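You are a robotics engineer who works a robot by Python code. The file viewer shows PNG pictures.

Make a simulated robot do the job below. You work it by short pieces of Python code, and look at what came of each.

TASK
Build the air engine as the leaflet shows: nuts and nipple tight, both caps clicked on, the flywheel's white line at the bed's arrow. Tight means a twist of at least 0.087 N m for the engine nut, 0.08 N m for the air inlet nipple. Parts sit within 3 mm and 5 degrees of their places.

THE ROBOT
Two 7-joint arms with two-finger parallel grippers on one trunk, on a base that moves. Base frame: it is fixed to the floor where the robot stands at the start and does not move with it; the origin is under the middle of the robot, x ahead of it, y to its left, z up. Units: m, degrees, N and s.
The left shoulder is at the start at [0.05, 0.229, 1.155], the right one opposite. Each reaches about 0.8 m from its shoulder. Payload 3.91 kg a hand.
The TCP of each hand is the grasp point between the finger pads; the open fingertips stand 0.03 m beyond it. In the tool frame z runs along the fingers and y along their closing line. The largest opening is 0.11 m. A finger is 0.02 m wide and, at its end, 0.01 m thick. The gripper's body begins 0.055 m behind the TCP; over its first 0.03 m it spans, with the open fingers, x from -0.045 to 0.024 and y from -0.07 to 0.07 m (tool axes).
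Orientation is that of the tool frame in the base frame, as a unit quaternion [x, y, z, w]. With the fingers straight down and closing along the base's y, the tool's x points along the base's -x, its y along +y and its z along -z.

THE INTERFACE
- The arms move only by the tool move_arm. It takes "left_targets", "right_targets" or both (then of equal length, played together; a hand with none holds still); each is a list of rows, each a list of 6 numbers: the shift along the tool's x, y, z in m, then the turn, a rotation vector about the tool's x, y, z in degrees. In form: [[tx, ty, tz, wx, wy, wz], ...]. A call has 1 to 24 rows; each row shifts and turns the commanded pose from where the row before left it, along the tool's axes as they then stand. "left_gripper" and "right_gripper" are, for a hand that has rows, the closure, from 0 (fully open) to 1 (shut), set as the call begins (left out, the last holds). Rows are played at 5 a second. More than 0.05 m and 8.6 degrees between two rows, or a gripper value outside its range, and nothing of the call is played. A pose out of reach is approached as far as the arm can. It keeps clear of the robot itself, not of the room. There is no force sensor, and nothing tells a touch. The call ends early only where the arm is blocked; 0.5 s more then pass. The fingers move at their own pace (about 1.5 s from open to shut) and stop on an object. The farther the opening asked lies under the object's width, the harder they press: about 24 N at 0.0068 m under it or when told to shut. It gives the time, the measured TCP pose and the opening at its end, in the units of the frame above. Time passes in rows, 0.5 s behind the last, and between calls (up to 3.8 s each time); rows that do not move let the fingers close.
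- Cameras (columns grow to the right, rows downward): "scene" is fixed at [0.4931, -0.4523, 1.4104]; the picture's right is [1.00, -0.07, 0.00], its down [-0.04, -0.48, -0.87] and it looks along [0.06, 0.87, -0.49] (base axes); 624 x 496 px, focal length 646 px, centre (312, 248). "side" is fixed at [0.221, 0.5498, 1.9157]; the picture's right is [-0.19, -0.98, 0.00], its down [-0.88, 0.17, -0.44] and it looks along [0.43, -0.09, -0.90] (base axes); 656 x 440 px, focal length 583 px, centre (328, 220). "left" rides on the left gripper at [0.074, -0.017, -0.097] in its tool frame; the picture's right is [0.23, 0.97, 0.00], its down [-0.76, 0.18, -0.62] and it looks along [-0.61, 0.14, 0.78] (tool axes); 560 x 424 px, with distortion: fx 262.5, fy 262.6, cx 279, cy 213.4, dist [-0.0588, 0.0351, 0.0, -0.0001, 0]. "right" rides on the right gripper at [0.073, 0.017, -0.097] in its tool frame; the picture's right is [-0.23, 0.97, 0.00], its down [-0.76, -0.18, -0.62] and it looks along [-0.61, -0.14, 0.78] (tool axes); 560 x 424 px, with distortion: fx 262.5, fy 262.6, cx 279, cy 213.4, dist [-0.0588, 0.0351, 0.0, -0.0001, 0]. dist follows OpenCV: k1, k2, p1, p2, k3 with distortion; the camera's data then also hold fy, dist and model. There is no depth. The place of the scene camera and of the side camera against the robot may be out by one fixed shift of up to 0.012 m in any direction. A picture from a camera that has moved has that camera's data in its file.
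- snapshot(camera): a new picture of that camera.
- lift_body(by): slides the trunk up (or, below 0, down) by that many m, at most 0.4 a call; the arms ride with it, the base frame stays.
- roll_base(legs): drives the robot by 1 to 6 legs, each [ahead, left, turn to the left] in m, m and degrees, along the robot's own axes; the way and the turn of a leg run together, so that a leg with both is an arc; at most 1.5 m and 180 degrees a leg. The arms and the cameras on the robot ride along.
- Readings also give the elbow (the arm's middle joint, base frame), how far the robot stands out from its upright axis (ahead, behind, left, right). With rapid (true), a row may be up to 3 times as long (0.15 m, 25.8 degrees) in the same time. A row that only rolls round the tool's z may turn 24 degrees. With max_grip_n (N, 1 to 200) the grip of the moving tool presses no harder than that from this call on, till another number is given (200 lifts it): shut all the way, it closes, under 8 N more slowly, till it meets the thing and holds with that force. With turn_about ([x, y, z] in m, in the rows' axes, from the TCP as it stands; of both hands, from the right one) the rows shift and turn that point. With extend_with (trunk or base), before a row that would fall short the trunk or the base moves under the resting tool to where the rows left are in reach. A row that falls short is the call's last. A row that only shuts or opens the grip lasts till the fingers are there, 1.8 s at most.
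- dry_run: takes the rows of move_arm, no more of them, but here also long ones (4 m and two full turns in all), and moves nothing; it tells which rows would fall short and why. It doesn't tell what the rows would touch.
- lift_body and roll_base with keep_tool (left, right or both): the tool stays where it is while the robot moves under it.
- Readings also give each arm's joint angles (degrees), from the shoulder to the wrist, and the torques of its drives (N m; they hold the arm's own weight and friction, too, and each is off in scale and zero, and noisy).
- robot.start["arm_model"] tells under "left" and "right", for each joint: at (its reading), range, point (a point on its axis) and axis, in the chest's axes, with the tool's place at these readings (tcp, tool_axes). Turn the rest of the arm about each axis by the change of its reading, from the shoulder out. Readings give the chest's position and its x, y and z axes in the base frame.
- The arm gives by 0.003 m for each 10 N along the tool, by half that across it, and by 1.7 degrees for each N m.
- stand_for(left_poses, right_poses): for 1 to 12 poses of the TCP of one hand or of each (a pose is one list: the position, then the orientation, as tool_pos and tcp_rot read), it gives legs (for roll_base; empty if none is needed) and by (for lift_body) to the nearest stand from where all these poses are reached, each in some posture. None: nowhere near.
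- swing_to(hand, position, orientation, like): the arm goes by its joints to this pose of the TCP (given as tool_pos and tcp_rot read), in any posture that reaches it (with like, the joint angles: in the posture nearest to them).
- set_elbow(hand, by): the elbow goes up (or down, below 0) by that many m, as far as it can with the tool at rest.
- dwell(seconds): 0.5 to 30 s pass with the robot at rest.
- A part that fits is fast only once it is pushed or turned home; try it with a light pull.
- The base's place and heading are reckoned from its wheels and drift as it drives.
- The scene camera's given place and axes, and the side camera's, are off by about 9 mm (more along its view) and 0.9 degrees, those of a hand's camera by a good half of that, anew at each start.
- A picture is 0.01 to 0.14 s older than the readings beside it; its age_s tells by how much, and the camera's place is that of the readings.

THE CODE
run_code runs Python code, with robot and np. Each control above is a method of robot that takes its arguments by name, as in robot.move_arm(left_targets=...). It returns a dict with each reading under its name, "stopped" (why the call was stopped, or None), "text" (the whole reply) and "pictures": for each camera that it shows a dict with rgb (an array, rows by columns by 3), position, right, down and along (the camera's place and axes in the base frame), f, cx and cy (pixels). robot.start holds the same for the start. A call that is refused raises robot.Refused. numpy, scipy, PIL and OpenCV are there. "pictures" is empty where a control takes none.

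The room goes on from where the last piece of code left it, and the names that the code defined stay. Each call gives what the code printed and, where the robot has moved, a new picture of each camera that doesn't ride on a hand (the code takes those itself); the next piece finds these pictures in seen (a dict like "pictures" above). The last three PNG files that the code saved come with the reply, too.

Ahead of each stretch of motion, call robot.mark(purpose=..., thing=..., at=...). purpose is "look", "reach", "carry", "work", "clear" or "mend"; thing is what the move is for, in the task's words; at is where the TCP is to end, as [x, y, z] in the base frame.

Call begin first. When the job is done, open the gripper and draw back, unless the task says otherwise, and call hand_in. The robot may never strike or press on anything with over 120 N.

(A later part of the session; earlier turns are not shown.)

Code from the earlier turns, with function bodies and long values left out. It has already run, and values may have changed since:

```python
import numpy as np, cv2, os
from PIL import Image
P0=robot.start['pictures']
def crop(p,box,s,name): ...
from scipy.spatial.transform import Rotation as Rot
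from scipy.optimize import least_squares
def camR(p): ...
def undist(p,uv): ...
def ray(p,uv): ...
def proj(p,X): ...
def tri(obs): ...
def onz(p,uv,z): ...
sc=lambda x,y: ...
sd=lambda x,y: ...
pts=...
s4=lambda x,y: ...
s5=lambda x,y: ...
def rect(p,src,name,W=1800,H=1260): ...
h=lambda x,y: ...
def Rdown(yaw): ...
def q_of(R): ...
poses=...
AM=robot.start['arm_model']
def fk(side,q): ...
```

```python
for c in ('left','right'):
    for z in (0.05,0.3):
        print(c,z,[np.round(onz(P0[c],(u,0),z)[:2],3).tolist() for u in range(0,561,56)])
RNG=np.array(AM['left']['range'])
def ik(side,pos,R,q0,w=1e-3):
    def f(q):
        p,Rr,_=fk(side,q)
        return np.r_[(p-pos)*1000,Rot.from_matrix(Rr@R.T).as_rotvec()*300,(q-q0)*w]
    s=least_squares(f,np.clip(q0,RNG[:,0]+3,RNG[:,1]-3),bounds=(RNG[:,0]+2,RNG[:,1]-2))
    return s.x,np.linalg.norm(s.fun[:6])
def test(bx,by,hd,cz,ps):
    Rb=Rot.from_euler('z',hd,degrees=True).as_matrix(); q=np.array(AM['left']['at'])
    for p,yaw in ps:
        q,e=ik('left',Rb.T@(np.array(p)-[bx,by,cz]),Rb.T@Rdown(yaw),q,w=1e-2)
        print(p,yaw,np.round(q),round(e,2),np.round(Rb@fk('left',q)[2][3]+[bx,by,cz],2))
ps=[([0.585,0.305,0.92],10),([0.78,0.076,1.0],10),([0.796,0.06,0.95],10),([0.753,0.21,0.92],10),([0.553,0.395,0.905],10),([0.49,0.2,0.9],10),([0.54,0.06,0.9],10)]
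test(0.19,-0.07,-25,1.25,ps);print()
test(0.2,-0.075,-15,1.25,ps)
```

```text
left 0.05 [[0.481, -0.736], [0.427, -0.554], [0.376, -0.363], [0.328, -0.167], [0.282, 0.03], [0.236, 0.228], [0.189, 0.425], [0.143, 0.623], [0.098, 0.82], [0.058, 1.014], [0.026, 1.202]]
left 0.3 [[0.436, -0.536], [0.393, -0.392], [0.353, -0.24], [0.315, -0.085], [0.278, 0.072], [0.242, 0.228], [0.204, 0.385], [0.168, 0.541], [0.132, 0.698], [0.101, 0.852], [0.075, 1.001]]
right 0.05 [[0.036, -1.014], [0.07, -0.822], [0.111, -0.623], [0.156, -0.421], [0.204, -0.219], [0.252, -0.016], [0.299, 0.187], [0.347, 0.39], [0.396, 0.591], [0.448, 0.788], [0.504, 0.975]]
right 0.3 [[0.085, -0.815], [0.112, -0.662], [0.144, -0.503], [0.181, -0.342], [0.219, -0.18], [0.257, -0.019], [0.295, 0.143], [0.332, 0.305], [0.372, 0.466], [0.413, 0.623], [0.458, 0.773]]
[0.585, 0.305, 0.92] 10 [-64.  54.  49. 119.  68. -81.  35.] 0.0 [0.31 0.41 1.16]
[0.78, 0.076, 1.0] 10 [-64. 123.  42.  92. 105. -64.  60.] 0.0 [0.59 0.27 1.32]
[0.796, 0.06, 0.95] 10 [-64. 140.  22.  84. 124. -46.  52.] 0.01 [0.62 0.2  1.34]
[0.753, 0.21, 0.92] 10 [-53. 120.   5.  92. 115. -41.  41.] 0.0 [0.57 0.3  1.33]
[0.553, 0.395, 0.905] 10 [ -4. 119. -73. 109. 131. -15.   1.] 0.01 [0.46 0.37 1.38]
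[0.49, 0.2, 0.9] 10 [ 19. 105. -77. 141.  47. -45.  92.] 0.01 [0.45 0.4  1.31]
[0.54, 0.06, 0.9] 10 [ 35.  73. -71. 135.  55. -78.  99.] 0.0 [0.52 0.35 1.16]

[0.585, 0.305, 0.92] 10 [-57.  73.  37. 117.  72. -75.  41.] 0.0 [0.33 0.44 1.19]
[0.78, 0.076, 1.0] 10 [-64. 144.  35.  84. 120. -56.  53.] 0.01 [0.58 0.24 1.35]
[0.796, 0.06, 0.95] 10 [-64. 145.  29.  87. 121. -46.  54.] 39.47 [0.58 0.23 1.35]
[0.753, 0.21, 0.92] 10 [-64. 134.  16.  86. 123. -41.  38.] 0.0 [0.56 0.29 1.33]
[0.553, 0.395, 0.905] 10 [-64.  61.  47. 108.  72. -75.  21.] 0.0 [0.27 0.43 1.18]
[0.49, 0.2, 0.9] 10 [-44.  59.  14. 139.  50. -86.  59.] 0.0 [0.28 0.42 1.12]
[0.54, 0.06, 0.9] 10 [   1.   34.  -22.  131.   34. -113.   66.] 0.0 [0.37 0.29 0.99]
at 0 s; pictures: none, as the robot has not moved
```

```python
from scipy.spatial.transform import Slerp
last=robot.start
def meas(r=None,side='left'):
    r=r or last
    return np.array(r[side+'_tool_pos'],float),Rot.from_quat(r[side+'_tcp_rot']).as_matrix()
CMD={s:meas(last,s) for s in ('left','right')}
def yaw_of(R): return np.degrees(np.arctan2(-R[0,1],R[1,1]))
def rows_from(p,R,poses):
    rows=[]
    for p2,R2 in poses:
        rows.append([float(x) for x in np.r_[R.T@(p2-p),Rot.from_matrix(R.T@R2).as_rotvec(degrees=True)]]);p,R=p2,R2
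    return rows
def seg(p,R,p2,R2,v=0.04,w=8.0,n=None):
    p2=np.array(p2,float)
    rv=Rot.from_matrix(R.T@R2).as_rotvec()
    if n is None: n=max(1,int(np.ceil(max(np.linalg.norm(p2-p)/v,np.degrees(np.linalg.norm(rv))/w)-1e-9)))
    return [(p+(p2-p)*k/n,R@Rot.from_rotvec(rv*k/n).as_matrix()) for k in range(1,n+1)]
def show(r,side='left'):
    p,R=meas(r,side);pc,Rc=CMD[side]
    print('t%.1f'%r['clock'],'pos',p,'yaw %.2f'%yaw_of(R),'err mm',np.round((p-pc)*1000,2),'rot',np.round(Rot.from_matrix(R@Rc.T).as_rotvec(degrees=True),2),'w',r[side+'_width'],'stop',r['stopped'])
    print('   q',r[side+'_joint angles'],'tau',r[side+'_joint torques'])
def play(poses,grip=None,side='left',quiet=False,**kw):
    global last
    for i in range(0,len(poses),24):
        ch=poses[i:i+24]
        a={side+'_targets':rows_from(*CMD[side],ch)}
        if grip is not None: a[side+'_gripper']=float(grip)
        last=robot.move_arm(**a,**kw)
        CMD[side]=ch[-1]
        if last['stopped']:
            print('STOPPED',last['text']);break
    if not quiet: show(last,side)
    return last
ps=seg(*CMD['right'],[0.27,-0.33,1.0],Rdown(-10))
ps+=seg(*ps[-1],[0.2,-0.36,0.72],Rdown(-10))
print(len(ps),robot.dry_run(right_targets=rows_from(*CMD['right'],ps))['text'])
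```

```text
17 every row is in reach
at 0 s; pictures: scene, side
```

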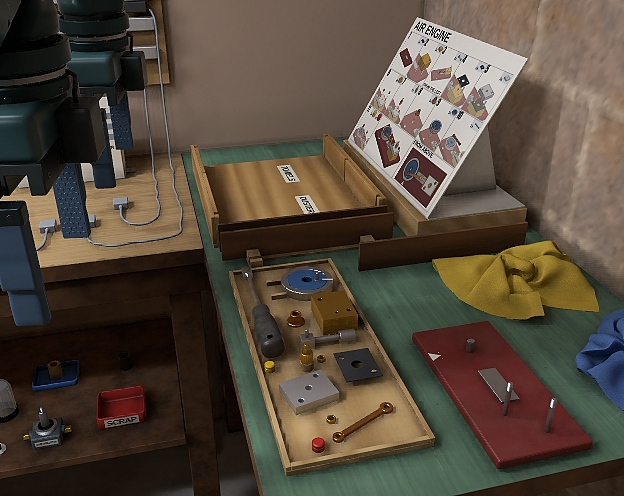

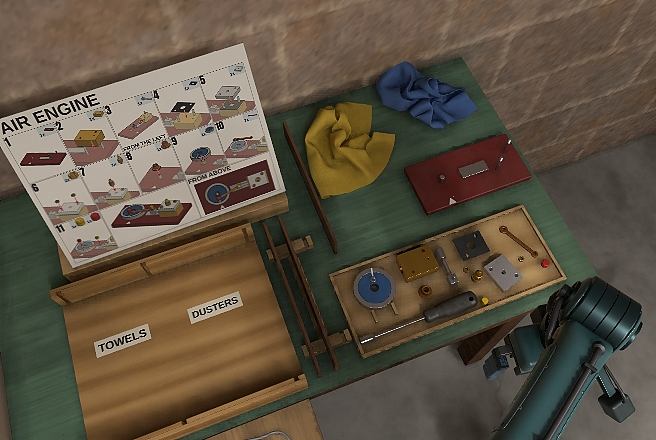

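```python
def snap(cam,n=1):
    rs=[robot.snapshot(camera=cam) for i in range(n)]
    p=dict(rs[-1]['pictures'][cam])
    if n>1: p['rgb']=np.uint8(np.round(np.mean([r['pictures'][cam]['rgb'] for r in rs],0)))
    p['cam']=cam
    if 'left_tool_pos' in rs[-1]: p['tp'],p['tR']=meas(rs[-1]); p['w']=rs[-1]['left_width']
    return p,rs[-1]
a,r=snap('scene'); print(r['text']); print(np.std(a['rgb'].astype(float)-P0['scene']['rgb']))
robot.mark(purpose='clear',thing='idle right hand, out of the work space',at=[0.2,-0.36,0.72])
play(ps,side='right')
robot.mark(purpose='reach',thing='air engine parts on the bench',at=[0.60,0.036,1.24])
last=robot.lift_body(by=0.08)
last=robot.roll_base(legs=[[0.21,-0.045,-20]])
print(last['text'])
```

```text
taken
1.07794400325947
t4.5 pos [ 0.1992 -0.356   0.7185] yaw -9.76 err mm [-0.8  4.  -1.5] rot [-0.12 -0.1   0.24] w 0.1098 stop None
   q [57.2, 84.0, -117.7, 125.4, -138.1, 47.7, -108.0] tau [4.47, 4.75, 3.25, 2.91, 0.22, -0.11, -0.04]
clock: 8.0
left_tool_pos: [0.6032, 0.0278, 1.2411]
left_tcp_rot: [0.183, 0.983, 0.0, 0.0]
left_width: 0.1102
left_joint angles: [-20.6, 127.2, 47.4, 118.2, 130.2, -90.3, 50.4]
left_joint torques: [7.37, 5.2, 4.3, -3.43, -0.04, 0.05, 0.0]
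left_elbow: [0.494, 0.3078, 1.4162]
right_tool_pos: [0.2568, -0.4836, 0.7976]
right_tcp_rot: [0.269, 0.963, -0.002, 0.0]
right_width: 0.1098
right_joint angles: [58.7, 84.1, -119.0, 125.6, -138.0, 47.7, -108.1]
right_joint torques: [4.15, 4.57, 3.03, 2.9, 0.12, -0.16, -0.02]
right_elbow: [0.0851, -0.6147, 1.199]
trunk travel left (down, up): [-0.455, 0.048]
robot x, y, heading: [0.2014, -0.0854, -21.2]
stands out: [0.385, 0.295, 0.539, 0.6]
chest position: [0.2008, -0.0815, 1.2346]
chest axes: [[0.9323, -0.3616, -0.0004], [0.3616, 0.9323, 0.0003], [0.0002, -0.0004, 1.0]]
at 8 s; pictures: scene, side
```

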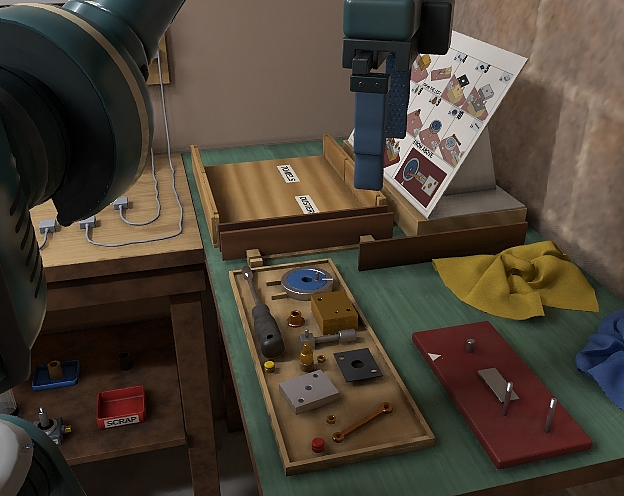

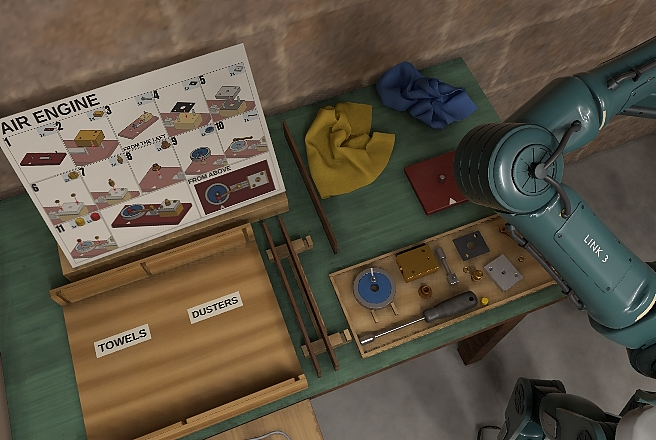

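```python
V=[]  # left-hand views
def camT(p,r=None):
    tp,tR=meas(r)
    return tR.T@(p['position']-tp),tR.T@camR(p)
def look(n=2,name=None,s=2.2,box=(0,0,560,424)):
    rs=[robot.snapshot(camera='left') for i in range(n)]
    p=dict(rs[-1]['pictures']['left'])
    p['rgb']=np.uint8(np.round(np.mean([r['pictures']['left']['rgb'] for r in rs],0)))
    p['tp'],p['tR']=meas(); p['w']=last['left_width']
    V.append(p)
    if name: crop(p,box,s,name)
    return p
p=look(name='a.png')
print({k:v for k,v in p.items() if k!='rgb'})
print(camT(p)); print(camT(P0['left'],robot.start))
r=robot.snapshot(camera='left'); print(r.keys(), r['pictures']['left']['position'])
```

```text
{'position': array([0.5286, 0.0387, 1.3376]), 'right': array([ 0.1408,  0.99  , -0.0008]), 'down': array([ 0.7738, -0.1096,  0.6238]), 'along': array([ 0.6175, -0.0884, -0.7816]), 'f': 262.5, 'cx': 279.0, 'cy': 213.4, 'fy': 262.6, 'dist': array([-0.0588,  0.0351,  0.    , -0.0001,  0.    ]), 'model': 'radial', 'age_s': 0.025, 'tp': array([0.6032, 0.0278, 1.2411]), 'tR': array([[-0.933 ,  0.3599,  0.    ],
       [ 0.3599,  0.933 ,  0.    ],
       [ 0.    ,  0.    , -1.    ]]), 'w': 0.1102}
(array([ 0.0735, -0.0167, -0.0965]), array([[ 0.2249, -0.7614, -0.6079],
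       [ 0.9743,  0.1762,  0.1397],
       [ 0.0008, -0.6238,  0.7816]]))
(array([ 0.0737, -0.0173, -0.0943]), array([[ 0.2268, -0.762 , -0.6066],
       [ 0.974 ,  0.1766,  0.1424],
       [-0.0014, -0.6231,  0.7822]]))
dict_keys(['stopped', 'text', 'taken', 'pictures']) [0.5286 0.0387 1.3376]
at 8 s; pictures: a.png
```

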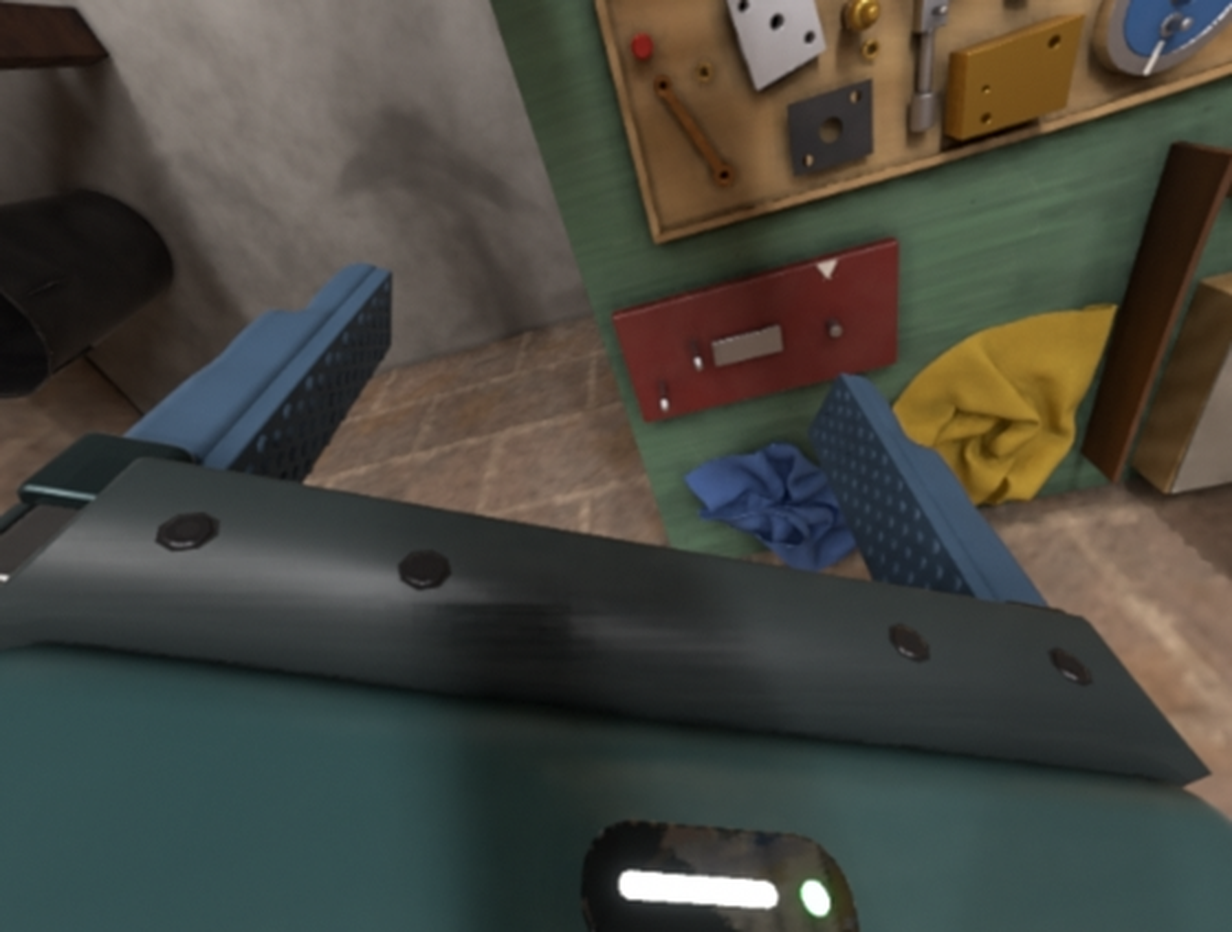

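```python
CMD['left']=meas()
LOG=[]
def go(p2,R2=None,v=0.04,w=8.0,n=None,grip=None,**kw):
    if R2 is None: R2=CMD['left'][1]
    elif np.isscalar(R2): R2=Rdown(R2)
    return play(seg(*CMD['left'],p2,R2,v,w,n),grip=grip,**kw)
def stat(p):
    pc,Rc=CMD['left']
    print('cam in read',p['tR'].T@(p['position']-p['tp']),'cam in cmd',Rc.T@(p['position']-pc))
    R0=V[0]['tR'].T@camR(V[0])
    print('  rot read',Rot.from_matrix(p['tR'].T@camR(p)@R0.T).as_rotvec(degrees=True),'cmd',Rot.from_matrix(Rc.T@camR(p)@R0.T).as_rotvec(degrees=True))
robot.mark(purpose='look',thing='studs on the bed, on the way to the cylinder block',at=[0.735,0.09,1.02])
go([0.67,0.06,1.13],-10); p=look(name='a.png'); stat(p)
go([0.735,0.09,1.02],0); p=look(name='b.png'); stat(p)
print(last['text'])
```

```text
t9.3 pos [0.671  0.0639 1.1298] yaw -10.10 err mm [ 1.   3.9 -0.2] rot [-0.01 -0.11 -0.1 ] w 0.1102 stop None
   q [-30.9, 121.8, 34.7, 116.6, 114.2, -78.0, 52.7] tau [8.77, 5.93, 5.14, -1.92, -0.11, -0.01, 0.01]
cam in read [ 0.0733 -0.0178 -0.0972] cam in cmd [ 0.0732 -0.0137 -0.0969]
  rot read [ 0.0412  0.0838 -0.162 ] cmd [ 0.0313 -0.0303 -0.0636]
t10.7 pos [0.7354 0.09   1.022 ] yaw -0.23 err mm [0.4 0.  2. ] rot [ 0.23  0.23 -0.23] w 0.1102 stop None
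   q [-49.2, 123.9, 31.0, 103.8, 107.4, -63.6, 53.2] tau [10.8, 4.81, 5.24, -1.27, -0.14, 0.05, 0.04]
cam in read [ 0.0736 -0.016  -0.096 ] cam in cmd [ 0.0729 -0.0161 -0.0982]
  rot read [ 0.0848 -0.0292 -0.1112] cmd [-0.1445  0.2     0.1179]
clock: 10.7
left_tool_pos: [0.7354, 0.09, 1.022]
left_tcp_rot: [0.002, 1.0, 0.002, -0.002]
left_width: 0.1102
left_joint angles: [-49.2, 123.9, 31.0, 103.8, 107.4, -63.6, 53.2]
left_joint torques: [10.8, 4.81, 5.24, -1.27, -0.14, 0.05, 0.04]
left_elbow: [0.5594, 0.2942, 1.3374]
right_tool_pos: [0.257, -0.4837, 0.7978]
right_tcp_rot: [0.269, 0.963, -0.002, 0.0]
right_width: 0.1098
right_joint angles: [58.7, 84.1, -119.0, 125.6, -138.0, 47.8, -108.1]
right_joint torques: [4.0, 4.86, 3.29, 2.95, 0.1, -0.14, 0.02]
right_elbow: [0.0897, -0.6121, 1.2017]
left joints allow a turn about the tool's z of: [220.0, -130.0]
trunk travel left (down, up): [-0.455, 0.048]
robot x, y, heading: [0.2019, -0.0857, -21.2]
stands out: [0.486, 0.295, 0.554, 0.6]
chest position: [0.2009, -0.0814, 1.2346]
chest axes: [[0.9322, -0.3619, 0.0002], [0.3619, 0.9322, 0.0001], [-0.0002, 0.0, 1.0]]
at 11 s; pictures: scene, side, a.png, b.png
```

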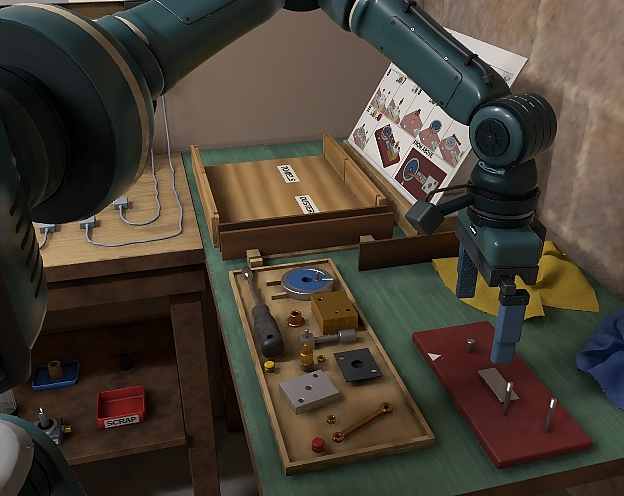

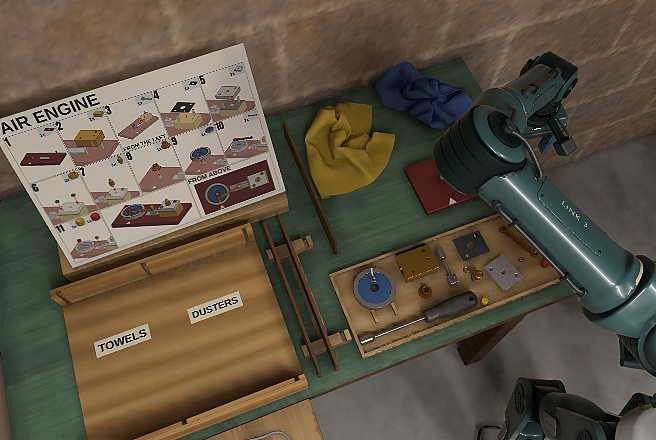

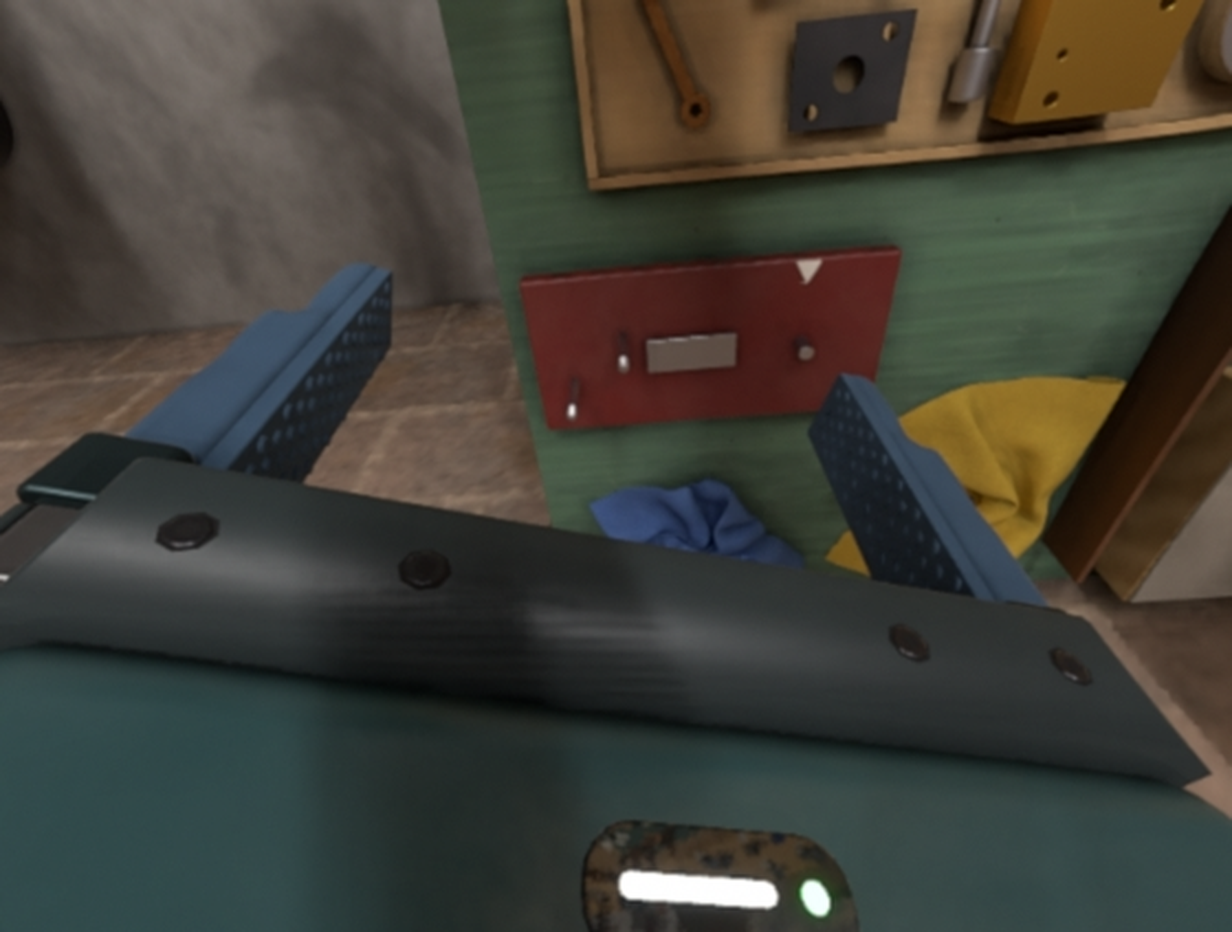

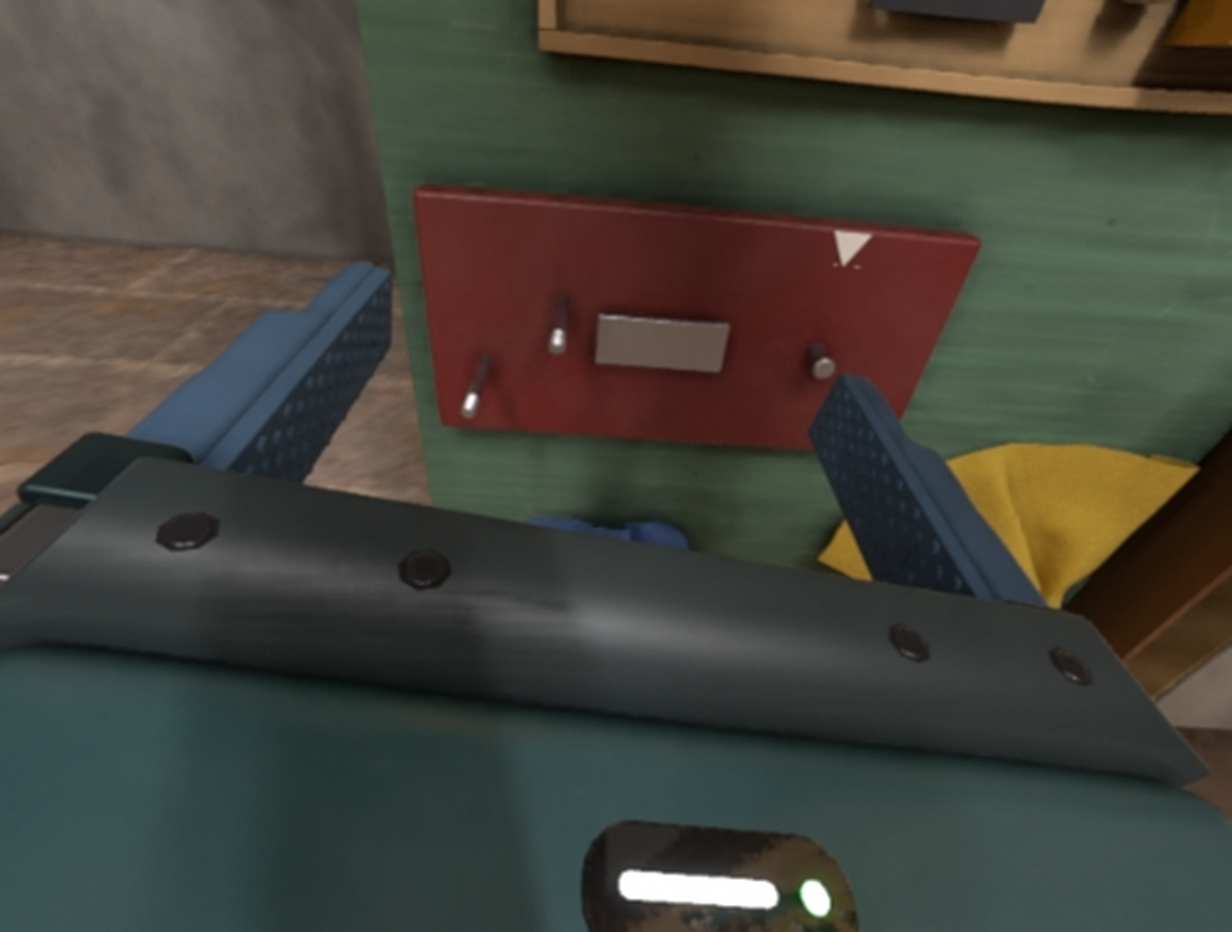

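```python
def fkw(r):
    C=np.array(r['chest axes']); p,R,_=fk('left',r['left_joint angles'])
    return np.array(r['chest position'])+C@p,C@R
print(V[-1]['position'],V[-1]['right'],V[-1]['along'],fkw(last)[0])
p=look(); print(p['position'],p['right'],p['along'],p['age_s'])
last=robot.dwell(seconds=0.5); show(last); print(fkw(last)[0],last['chest position'],last['chest axes'])
p=look(); print(p['position'],p['right'],p['along']); stat(p)
def shift(a,b,box):
    x0,y0,x1,y1=box
    A=cv2.cvtColor(a['rgb'],cv2.COLOR_RGB2GRAY).astype(np.float32)[y0:y1,x0:x1];B=cv2.cvtColor(b['rgb'],cv2.COLOR_RGB2GRAY).astype(np.float32)[y0:y1,x0:x1]
    M=np.eye(2,3,dtype=np.float32)
    _,M=cv2.findTransformECC(A,B,M,cv2.MOTION_TRANSLATION,(3,100,1e-6),None,1)
    return M[:,2]
print(shift(V[-3],V[-2],(185,70,370,205)),shift(V[-2],V[-1],(185,70,370,205)))
```

```text
[0.6621 0.0739 1.1182] [-0.2229  0.9748  0.0025] [ 0.6055  0.1404 -0.7833] [0.4815 0.4052 1.0216]
[0.6621 0.0739 1.1182] [-0.2229  0.9748  0.0025] [ 0.6055  0.1404 -0.7833] 0.035
t11.2 pos [0.7354 0.09   1.022 ] yaw -0.23 err mm [0.4 0.  2. ] rot [ 0.23  0.23 -0.23] w 0.1102 stop None
   q [-49.2, 123.9, 31.0, 103.9, 107.3, -63.6, 53.2] tau [10.84, 4.59, 5.13, -1.42, -0.05, -0.01, -0.01]
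[0.4816 0.4049 1.0215] [0.2011, -0.0814, 1.2345] [[0.9322, -0.3619, 0.0], [0.3619, 0.9322, 0.0], [0.0, 0.0, 1.0]]
[0.6621 0.074  1.1182] [-0.2227  0.9749  0.0023] [ 0.606   0.1402 -0.783 ]
cam in read [ 0.0736 -0.0159 -0.096 ] cam in cmd [ 0.0729 -0.016  -0.0982]
  rot read [ 0.0898 -0.061  -0.0988] cmd [-0.1395  0.1682  0.1303]
[ 0.0035 -0.0018] [ 0.0157 -0.2095]
at 11 s; pictures: scene, side
```

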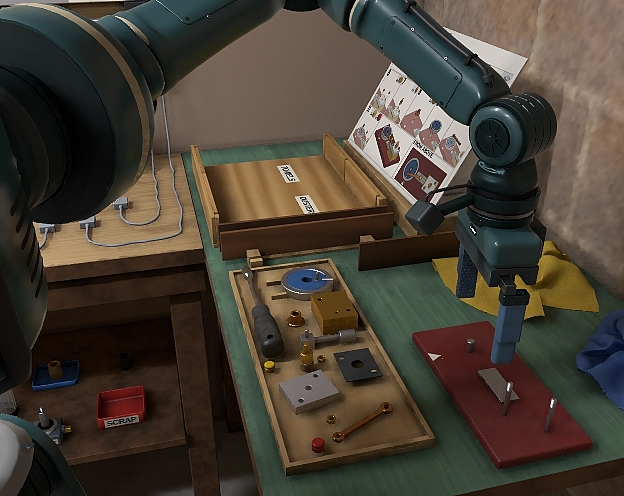

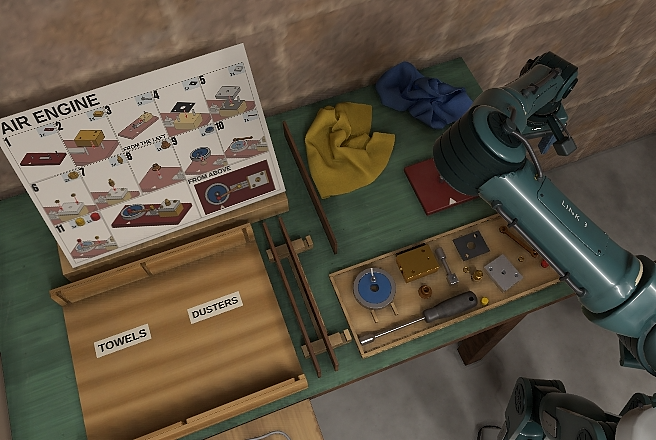

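```python
def fkw(r):
    C=np.array(r['chest axes']).T; p,R,_=fk('left',r['left_joint angles'])
    return np.array(r['chest position'])+C@p,C@R
def stat(p):
    pc,Rc=CMD['left']; pf,Rf=fkw(last)
    print('cam in read',p['tR'].T@(p['position']-p['tp']),'cmd',Rc.T@(p['position']-pc),'fk',Rf.T@(p['position']-pf))
    R0=V[0]['tR'].T@camR(V[0])
    print('  rot read',*[Rot.from_matrix(R.T@camR(p)@R0.T).as_rotvec(degrees=True) for R in (p['tR'],Rc,Rf)])
    p['cmd']=(pc.copy(),Rc.copy()); p['fk']=(pf,Rf)
stat(V[-1])
robot.mark(purpose='reach',thing='cylinder block',at=[0.585,0.305,0.92])
go([0.63,0.19,1.02],-45,v=0.03); p=look(name='a.png'); stat(p)
go([0.59,0.295,0.99],-80,v=0.03); p=look(name='b.png'); stat(p)
```

```text
cam in read [ 0.0736 -0.0159 -0.096 ] cmd [ 0.0729 -0.016  -0.0982] fk [ 0.0743 -0.0145 -0.0966]
  rot read [ 0.0898 -0.061  -0.0988] [-0.1395  0.1682  0.1303] [-0.0999  0.0469 -0.1569]
t12.9 pos [0.6321 0.1892 1.0203] yaw -45.18 err mm [ 2.1 -0.8  0.3] rot [-0.26 -0.02 -0.18] w 0.1102 stop None
   q [-25.4, 74.1, 28.5, 126.2, 79.7, -100.0, 4.0] tau [3.96, 9.54, 5.06, 0.99, 0.04, 0.12, 0.02]
cam in read [ 0.0738 -0.0168 -0.0976] cmd [ 0.0721 -0.0154 -0.0977] fk [ 0.0739 -0.0168 -0.0973]
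  rot read [-0.0456  0.0582 -0.0329] [ 0.1223 -0.1354  0.1451] [ 0.0215  0.0114 -0.1255]
t14.4 pos [0.5905 0.2955 0.9921] yaw -80.02 err mm [0.5 0.5 2.1] rot [-0.15 -0.18 -0.02] w 0.1102 stop None
   q [-47.5, 54.5, 55.7, 124.2, 71.9, -104.4, -55.3] tau [0.93, 7.12, 4.76, 1.68, -0.12, 0.12, -0.02]
cam in read [ 0.0726 -0.0168 -0.0972] cmd [ 0.0733 -0.0164 -0.099 ] fk [ 0.0727 -0.0162 -0.096 ]
  rot read [-0.0851  0.1019 -0.1339] [-0.2322 -0.0739 -0.1123] [-0.1176  0.1604 -0.2713]
at 14 s; pictures: scene, side, a.png, b.png
```

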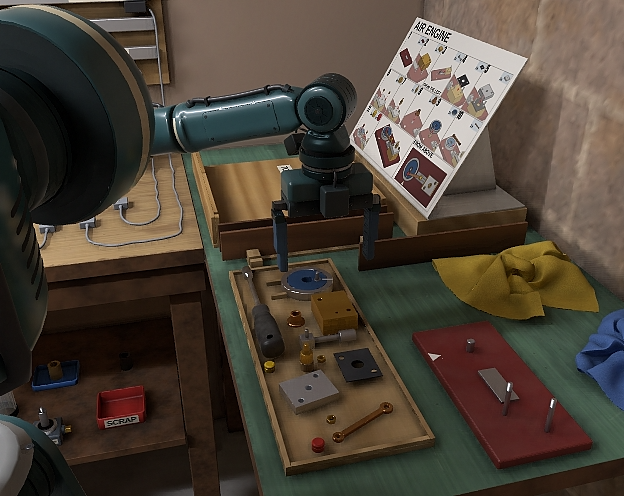

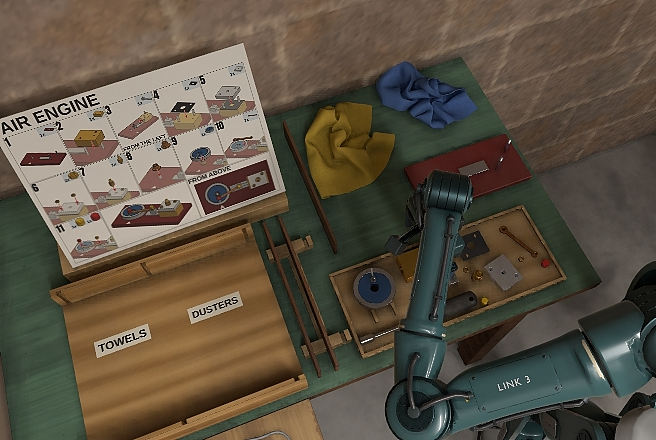

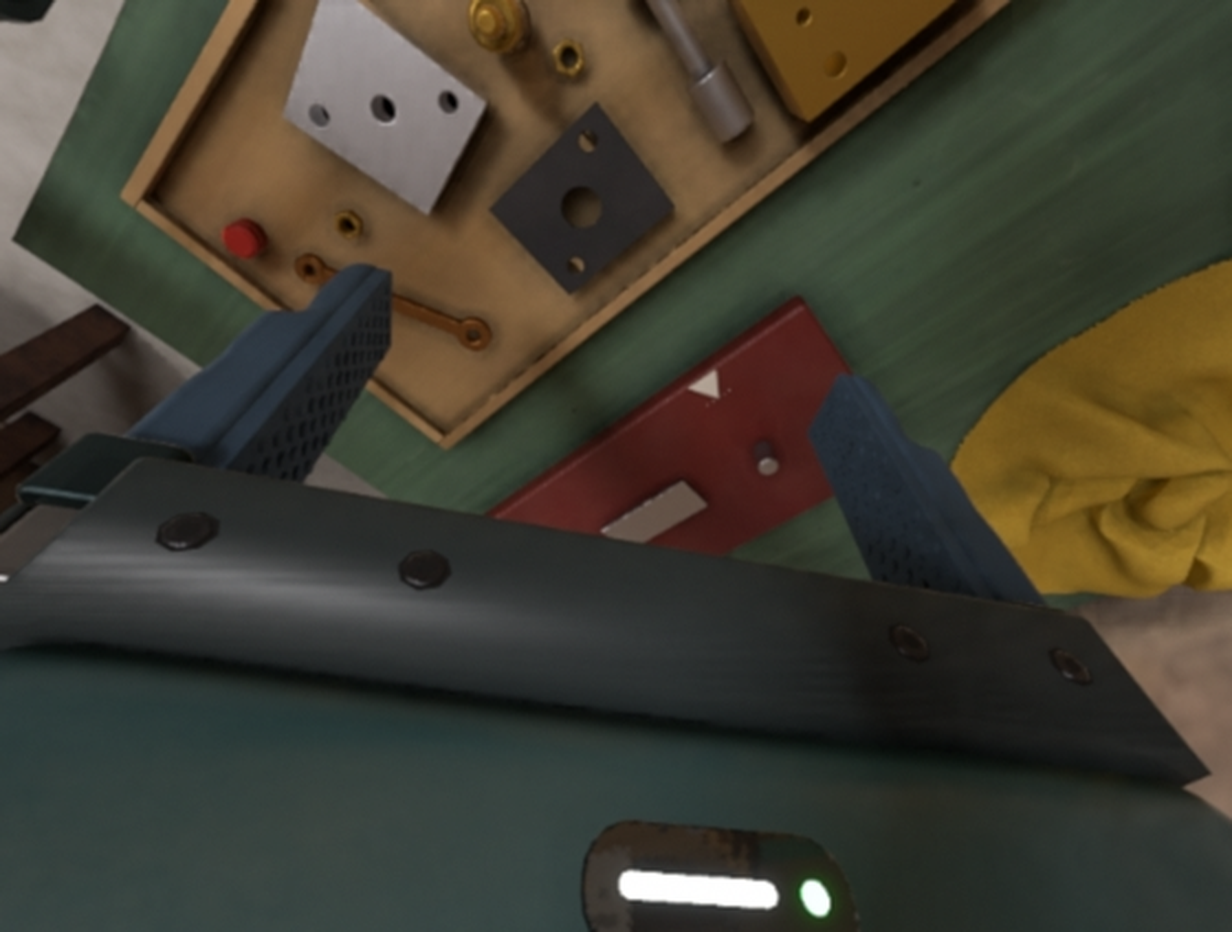

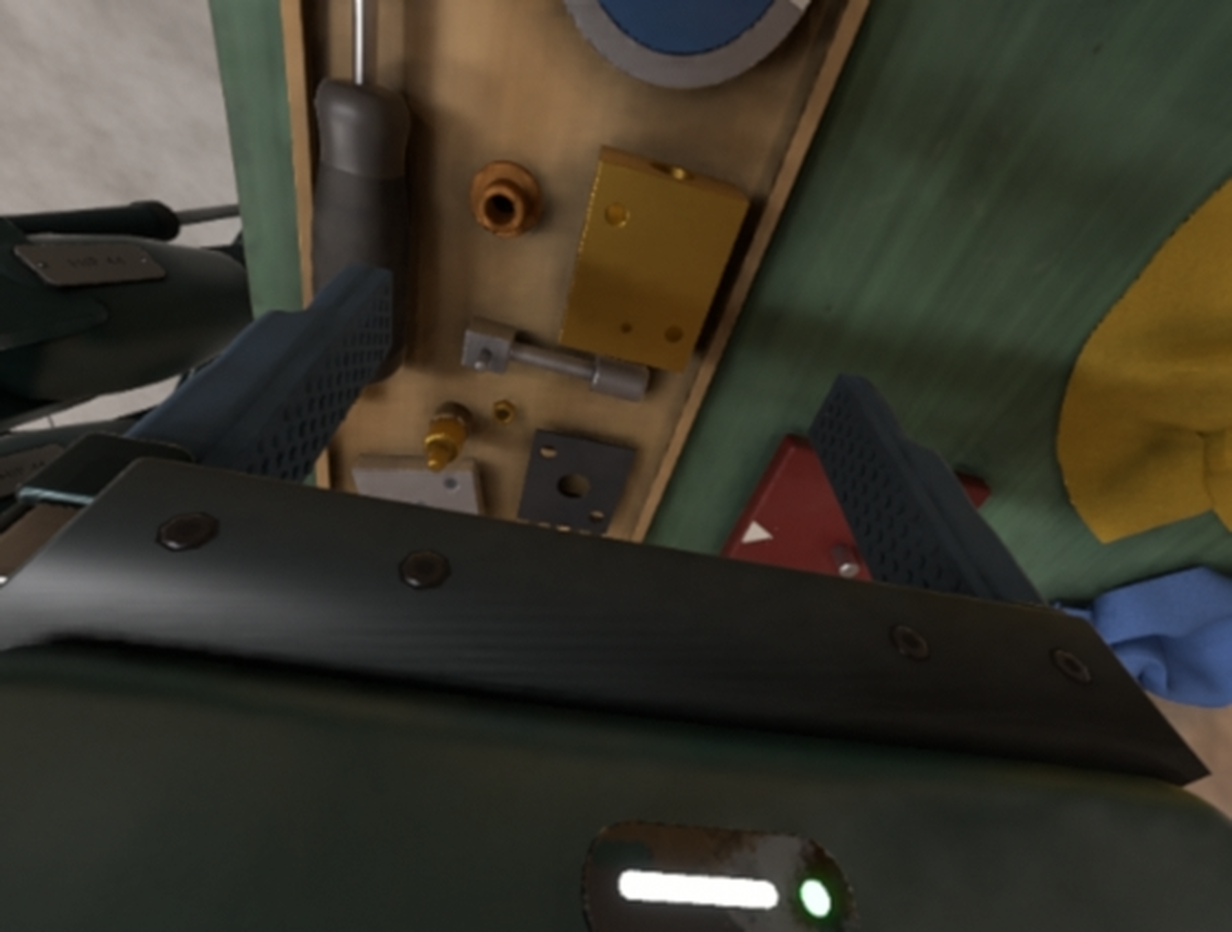

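```python
OBS={0:dict(gc=(831,129),g1=(855,96),g2=(808,160),cc=(777,21),c1=(743,5),c2=(810,37),rA=(724,176),rB=(662,84),b1=(1055,41),b2=(987,119),bp=(986,89),ax=(835,330),ar=(828,279),n1=(704,71),n2=(870,48),red=(641,46)),
1:dict(gc=(848,74),g1=(891,32),g2=(811,112),rA=(696,109),b2=(1051,98),bp=(1063,53),ax=(806,352),ar=(808,283),s1=(647,340),s2=(737,334),s3=(736,365),s4=(648,373),t1=(590,182),e1=(522,280),e2=(901,250)),
4:dict(ax=(823,368),ar=(845,265),s1=(599,315),s2=(730,323),s3=(721,373),s4=(595,362),e1=(415,190),e2=(980,240)),
5:dict(gc=(581,206),g1=(588,141),g2=(575,265),cc=(384,108),c1=(318,115),c2=(449,101),rA=(474,334),rB=(310,268),n1=(347,224),n2=(568,57),red=(241,239),b2=(835,64),bp=(803,16),ax=(768,465),ar=(717,399),s2=(682,481),s3=(707,504),e2=(802,300)),
6:dict(b1=(616,215),b2=(674,334),bp=(626,328),gc=(573,486),g1=(548,452),g2=(596,516),c2=(451,483),n2=(503,411),ax=(849,569),ar=(773,537),bush=(501,207))}
OBS={k:{n:h(*uv) for n,uv in d.items()} for k,d in OBS.items()}
OBS['scene']={n:sc(*uv) for n,uv in dict(gc=(516,434),g1=(460,413),g2=(573,457),cc=(344,516),c1=(318,561),c2=(370,474),rA=(618,582),rB=(450,686),b1=(385,207),b2=(485,244),bp=(443,251),ax=(912,354),ar=(810,406),n1=(424,622),n2=(389,411),red=(379,708),bush=(300,257),s1=(1025,567),s2=(937,455),s3=(997,447),s4=(1084,556),fly=(338,137),yel=(208,436)).items()}
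OBS['side']={n:sd(*uv) for n,uv in dict(gc=(756,628),g1=(735,680),g2=(777,578),cc=(918,760),c1=(982,775),c2=(853,744),rA=(917,547),rB=(1072,667),b1=(465,757),b2=(516,652),bp=(542,688),ax=(611,288),n1=(1005,694),n2=(730,746),red=(1129,715),bush=(533,849),s1=(845,244),s2=(716,290),s3=(690,245),s4=(819,200),fly=(271,840),yel=(825,903)).items()}
def adj(p,d):
    R=camR(p); U,_,Vt=np.linalg.svd(R); R=U@Vt
    q=dict(p); q['position']=p['position']+R@(np.array(d[:3])*1e-3); R=R@Rot.from_rotvec(d[3:6],degrees=True).as_matrix()
    q['right'],q['down'],q['along']=R.T; return q
def getv(k): return P0[k] if isinstance(k,str) else V[k]
names=[n for n in sorted({n for d in OBS.values() for n in d}) if sum(n in d for d in OBS.values())>1]
X0=np.array([tri([(getv(k),d[n]) for k,d in OBS.items() if n in d])[0] for n in names])
keys=list(OBS)
def BA(sig_t,sig_r):
    def cams(x):
        return {k:(adj(getv(k),x[6+6*i:12+6*i]) if isinstance(k,str) else adj(adj(getv(k),x[6+6*i:12+6*i]),x[:6])) for i,k in enumerate(keys)}
    def f(x):
        X=x[6+6*len(keys):].reshape(-1,3)*1e-3; C=cams(x); r=[x[:3]/5,x[3:6]/0.5]
        for i,k in enumerate(keys):
            ns=[n for n in OBS[k] if n in names]
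            r.append(((proj(C[k],X[[names.index(n) for n in ns]])-np.array([OBS[k][n] for n in ns]))/0.35).ravel())
            d=x[6+6*i:12+6*i]
            r.append(d/np.array([12]*3+[1]*3 if isinstance(k,str) else [sig_t]*3+[sig_r]*3))
        return np.concatenate(r)
    s=least_squares(f,np.r_[np.zeros(6+6*len(keys)),X0.ravel()*1e3],loss='soft_l1')
    cov=np.linalg.inv(s.jac.T@s.jac)
    print('cost',s.cost,'mount',s.x[:6],'sd',np.sqrt(np.diag(cov))[:6])
    return s.x,cams(s.x)
for st,sr in ((0.05,0.01),(0.7,0.1)):
    x,C=BA(st,sr); print(x[6:6+6*len(keys)].reshape(-1,6))
XP=dict(zip(names,x[6+6*len(keys):].reshape(-1,3)*1e-3))
for n in names: print(n,XP[n],[np.round(proj(C[k],XP[n])-OBS[k][n],1).tolist() for k in keys if n in OBS[k]])
```

```text
cost 73.11816074632064 mount [-4.0285  8.7356  0.5878 -0.5025  0.7974 -0.7471] sd [0.9331 3.4809 4.2467 0.163  0.1564 0.31  ]
[[-0.0176 -0.008   0.0049  0.001  -0.0051 -0.0053]
 [ 0.0623  0.0127 -0.0093 -0.0017  0.067   0.0055]
 [-0.0374 -0.0046  0.0071  0.0005 -0.0072 -0.0016]
 [ 0.0142 -0.0088 -0.0062  0.0018  0.0025  0.0008]
 [-0.0065  0.0095  0.0034 -0.0018 -0.0018  0.0006]
 [ 3.3013 17.2959 -3.0668  0.659   1.258   0.1341]
 [ 4.2809 -9.6426  1.8453  0.1508  0.2389  0.4812]]
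cost 53.256421674309614 mount [-2.7812  6.1853  1.8404 -0.3495  0.5222 -0.3528] sd [1.8698 4.1071 4.4773 0.2386 0.2833 0.3843]
[[  0.0798  -0.2306   0.0301  -0.0017   0.0469  -0.0654]
 [  0.5656   0.4131  -0.4232   0.0051   0.0453   0.0468]
 [ -0.5395  -0.083    0.3651  -0.006   -0.0614  -0.0061]
 [  0.0052  -0.0131  -0.068   -0.0015   0.018   -0.001 ]
 [ -0.1493   0.0354   0.1104  -0.0073  -0.0369   0.008 ]
 [ -0.5445  20.9032  -3.4081   0.8502   1.506    0.614 ]
 [  3.8184 -11.0783   2.1043   0.0806   0.1957   1.0083]]
ar [0.7285 0.1887 0.8754] [[-0.0, -0.0], [-0.3, -0.0], [-0.7, 0.6], [0.4, -0.5], [-0.4, 0.0], [-0.6, -1.0]]
ax [0.7695 0.1952 0.8893] [[0.4, 0.4], [0.1, 0.1], [0.7, -0.3], [-0.4, -0.0], [-0.0, 0.0], [0.6, 0.3], [-0.0, -0.2]]
b1 [0.5837 0.3096 0.8935] [[-0.1, 0.0], [0.1, -0.1], [-0.2, -0.1], [0.3, -0.1]]
b2 [0.6206 0.2793 0.8932] [[-0.4, -0.5], [0.1, 0.2], [-0.0, 0.1], [0.0, -0.1], [0.0, -0.2], [0.1, 0.1]]
bp [0.6032 0.2745 0.8937] [[0.1, -0.3], [0.2, 0.3], [-0.1, 0.1], [0.0, 0.1], [0.1, 0.1], [-0.0, 0.6]]
bush [0.5476 0.2934 0.8819] [[-0.1, 0.0], [-0.1, 0.1], [-0.4, -0.3]]
c1 [0.5398 0.1172 0.8784] [[-0.3, -0.1], [0.1, -0.0], [0.2, -0.1], [0.1, 0.1]]
c2 [0.5619 0.1607 0.8782] [[-0.2, 0.1], [0.0, -0.0], [0.0, -0.0], [0.1, -0.2], [0.1, 0.3]]
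cc [0.5509 0.1391 0.8782] [[-0.1, 0.1], [-0.1, -0.1], [0.3, -0.1], [-0.2, 0.1]]
e1 [0.7416 0.0077 0.869 ] [[-0.3, 0.5], [0.2, -0.2]]
e2 [0.7049 0.2434 0.8701] [[-0.1, -0.3], [-0.0, -0.2], [0.5, 0.3]]
fly [0.5718 0.3874 0.8808] [[-0.1, 0.0], [-0.0, -0.2]]
g1 [0.5993 0.1956 0.8755] [[0.3, 0.0], [-0.3, -0.4], [-0.4, 0.0], [0.1, -0.3], [0.2, -0.3], [-0.2, -0.5]]
g2 [0.6359 0.1657 0.8756] [[-0.1, 0.0], [0.0, -0.0], [0.1, -0.4], [-0.0, 0.2], [0.2, 0.0], [0.1, 0.1]]
gc [0.6176 0.1806 0.8756] [[-0.1, 0.1], [0.4, -0.3], [-0.1, 0.2], [0.1, -0.2], [0.2, 0.1], [0.0, -0.1]]
n1 [0.5724 0.0928 0.8707] [[0.0, 0.0], [0.1, -0.1], [-0.0, 0.0], [0.4, -0.2]]
n2 [0.5737 0.2041 0.8701] [[0.3, 0.2], [0.2, -0.2], [-0.1, 0.9], [0.1, 0.8], [0.1, 0.3]]
rA [0.6397 0.1053 0.8704] [[0.0, -0.5], [0.3, 0.3], [-0.1, 0.1], [-0.1, 0.2], [-0.0, -0.2]]
rB [0.5768 0.064  0.87  ] [[0.1, 0.4], [0.0, 0.1], [-0.2, 0.0], [0.1, 0.3]]
red [0.5528 0.0519 0.8747] [[0.2, -0.2], [-0.0, 0.2], [-0.1, 0.1], [-0.1, -0.2]]
s1 [0.774  0.0911 0.878 ] [[0.0, 0.4], [-0.3, 0.1], [-0.9, 0.0], [-0.2, 0.3]]
s2 [0.7642 0.1497 0.879 ] [[-0.1, -0.2], [0.3, 0.9], [-0.1, -0.0], [-0.0, 0.2], [0.2, 0.0]]
s3 [0.7881 0.1538 0.8779] [[-0.1, 0.1], [-0.1, -0.7], [0.1, 0.1], [0.0, -0.1], [-0.2, -0.1]]
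s4 [0.797  0.0944 0.8782] [[0.2, -0.6], [-0.2, 0.0], [0.2, -0.1], [-0.1, 0.0]]
yel [0.5057 0.1908 0.8754] [[-0.1, 0.0], [-0.1, -0.2]]
at 14 s; pictures: none, as the robot has not moved
```

```python
from PIL import ImageDraw
# nominal mount in tool frame
ms=[(p['tR'].T@(p['position']-p['tp']),p['tR'].T@camR(p)) for p in [V[0],V[1],V[4],V[5],V[6]]]
M0t=np.mean([m[0] for m in ms],0); M0R=Rot.from_matrix([m[1] for m in ms]).mean().as_matrix()
print(M0t,M0R.T)
def toolcam(d):
    q=dict(V[0]); q['position']=M0t; q['right'],q['down'],q['along']=M0R.T; return adj(q,d)
def overlay(p,curves,box,s,name=None,gain=1.0,gam=1.0,rgb=None,cols=None):
    rgb=p['rgb'] if rgb is None else rgb
    rgb=np.uint8(np.clip(255*(rgb/255.*gain)**gam,0,255))
    im=Image.fromarray(rgb).crop(box); im=im.resize((int(im.width*s),int(im.height*s)),Image.BICUBIC)
    d=ImageDraw.Draw(im)
    for i,c in enumerate(curves):
        uv=(proj(p,np.array(c).reshape(-1,3))-box[:2]+.5)*s-.5
        col=(cols[i] if cols else (0,255,0))
        if len(uv)==1:
            x,y=uv[0]; d.line([x-4,y,x+4,y],fill=col); d.line([x,y-4,x,y+4],fill=col)
        else: d.line([tuple(a) for a in uv],fill=col)
    if name: im.save(name)
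    return im
def line(a,b,n=12): return np.linspace(np.array(a,float),np.array(b,float),n)
def fing(w):
    cs=[]
    for s in (-1,1):
        y=s*w/2
        cs+=[line([.01,y,-.04],[.01,y,.03]),line([-.01,y,-.04],[-.01,y,.03]),line([.01,y,.03],[-.01,y,.03]),line([.01,y,.03],[.01,y+s*.01,.03]),line([.01,y+s*.01,.03],[.01,y+s*.01,.01])]
    return cs
def tile(ims,name,cols=None):
    cols=cols or len(ims); W=max(i.width for i in ims);H=max(i.height for i in ims)
    o=Image.new('RGB',(W*cols,H*((len(ims)+cols-1)//cols)))
    for k,i in enumerate(ims): o.paste(i,(W*(k%cols),H*(k//cols)))
    o.save(name)
tc=toolcam(np.zeros(6))
tile([overlay(tc,fing(.11),(80,110,190,230),7,rgb=V[0]['rgb'],gam=.7),overlay(tc,fing(.11),(360,160,470,280),7,rgb=V[0]['rgb'],gam=.7)],'a.png')
tile([overlay(tc,[],(80,110,190,230),7,rgb=V[4]['rgb'],gam=.7),overlay(tc,[],(360,160,470,280),7,rgb=V[4]['rgb'],gam=.7)],'b.png')
tile([overlay(P0['scene'],[],(0,180,100,330),6,gam=.7),overlay(seen['scene'],[],(260,170,400,290),7,gam=.6)],'c.png')
```

```text
[ 0.0734 -0.0168 -0.0969] [[ 0.2264  0.974   0.0006]
 [-0.7616  0.1774 -0.6233]
 [-0.6073  0.1406  0.782 ]]
at 14 s; pictures: a.png, b.png, c.png
```

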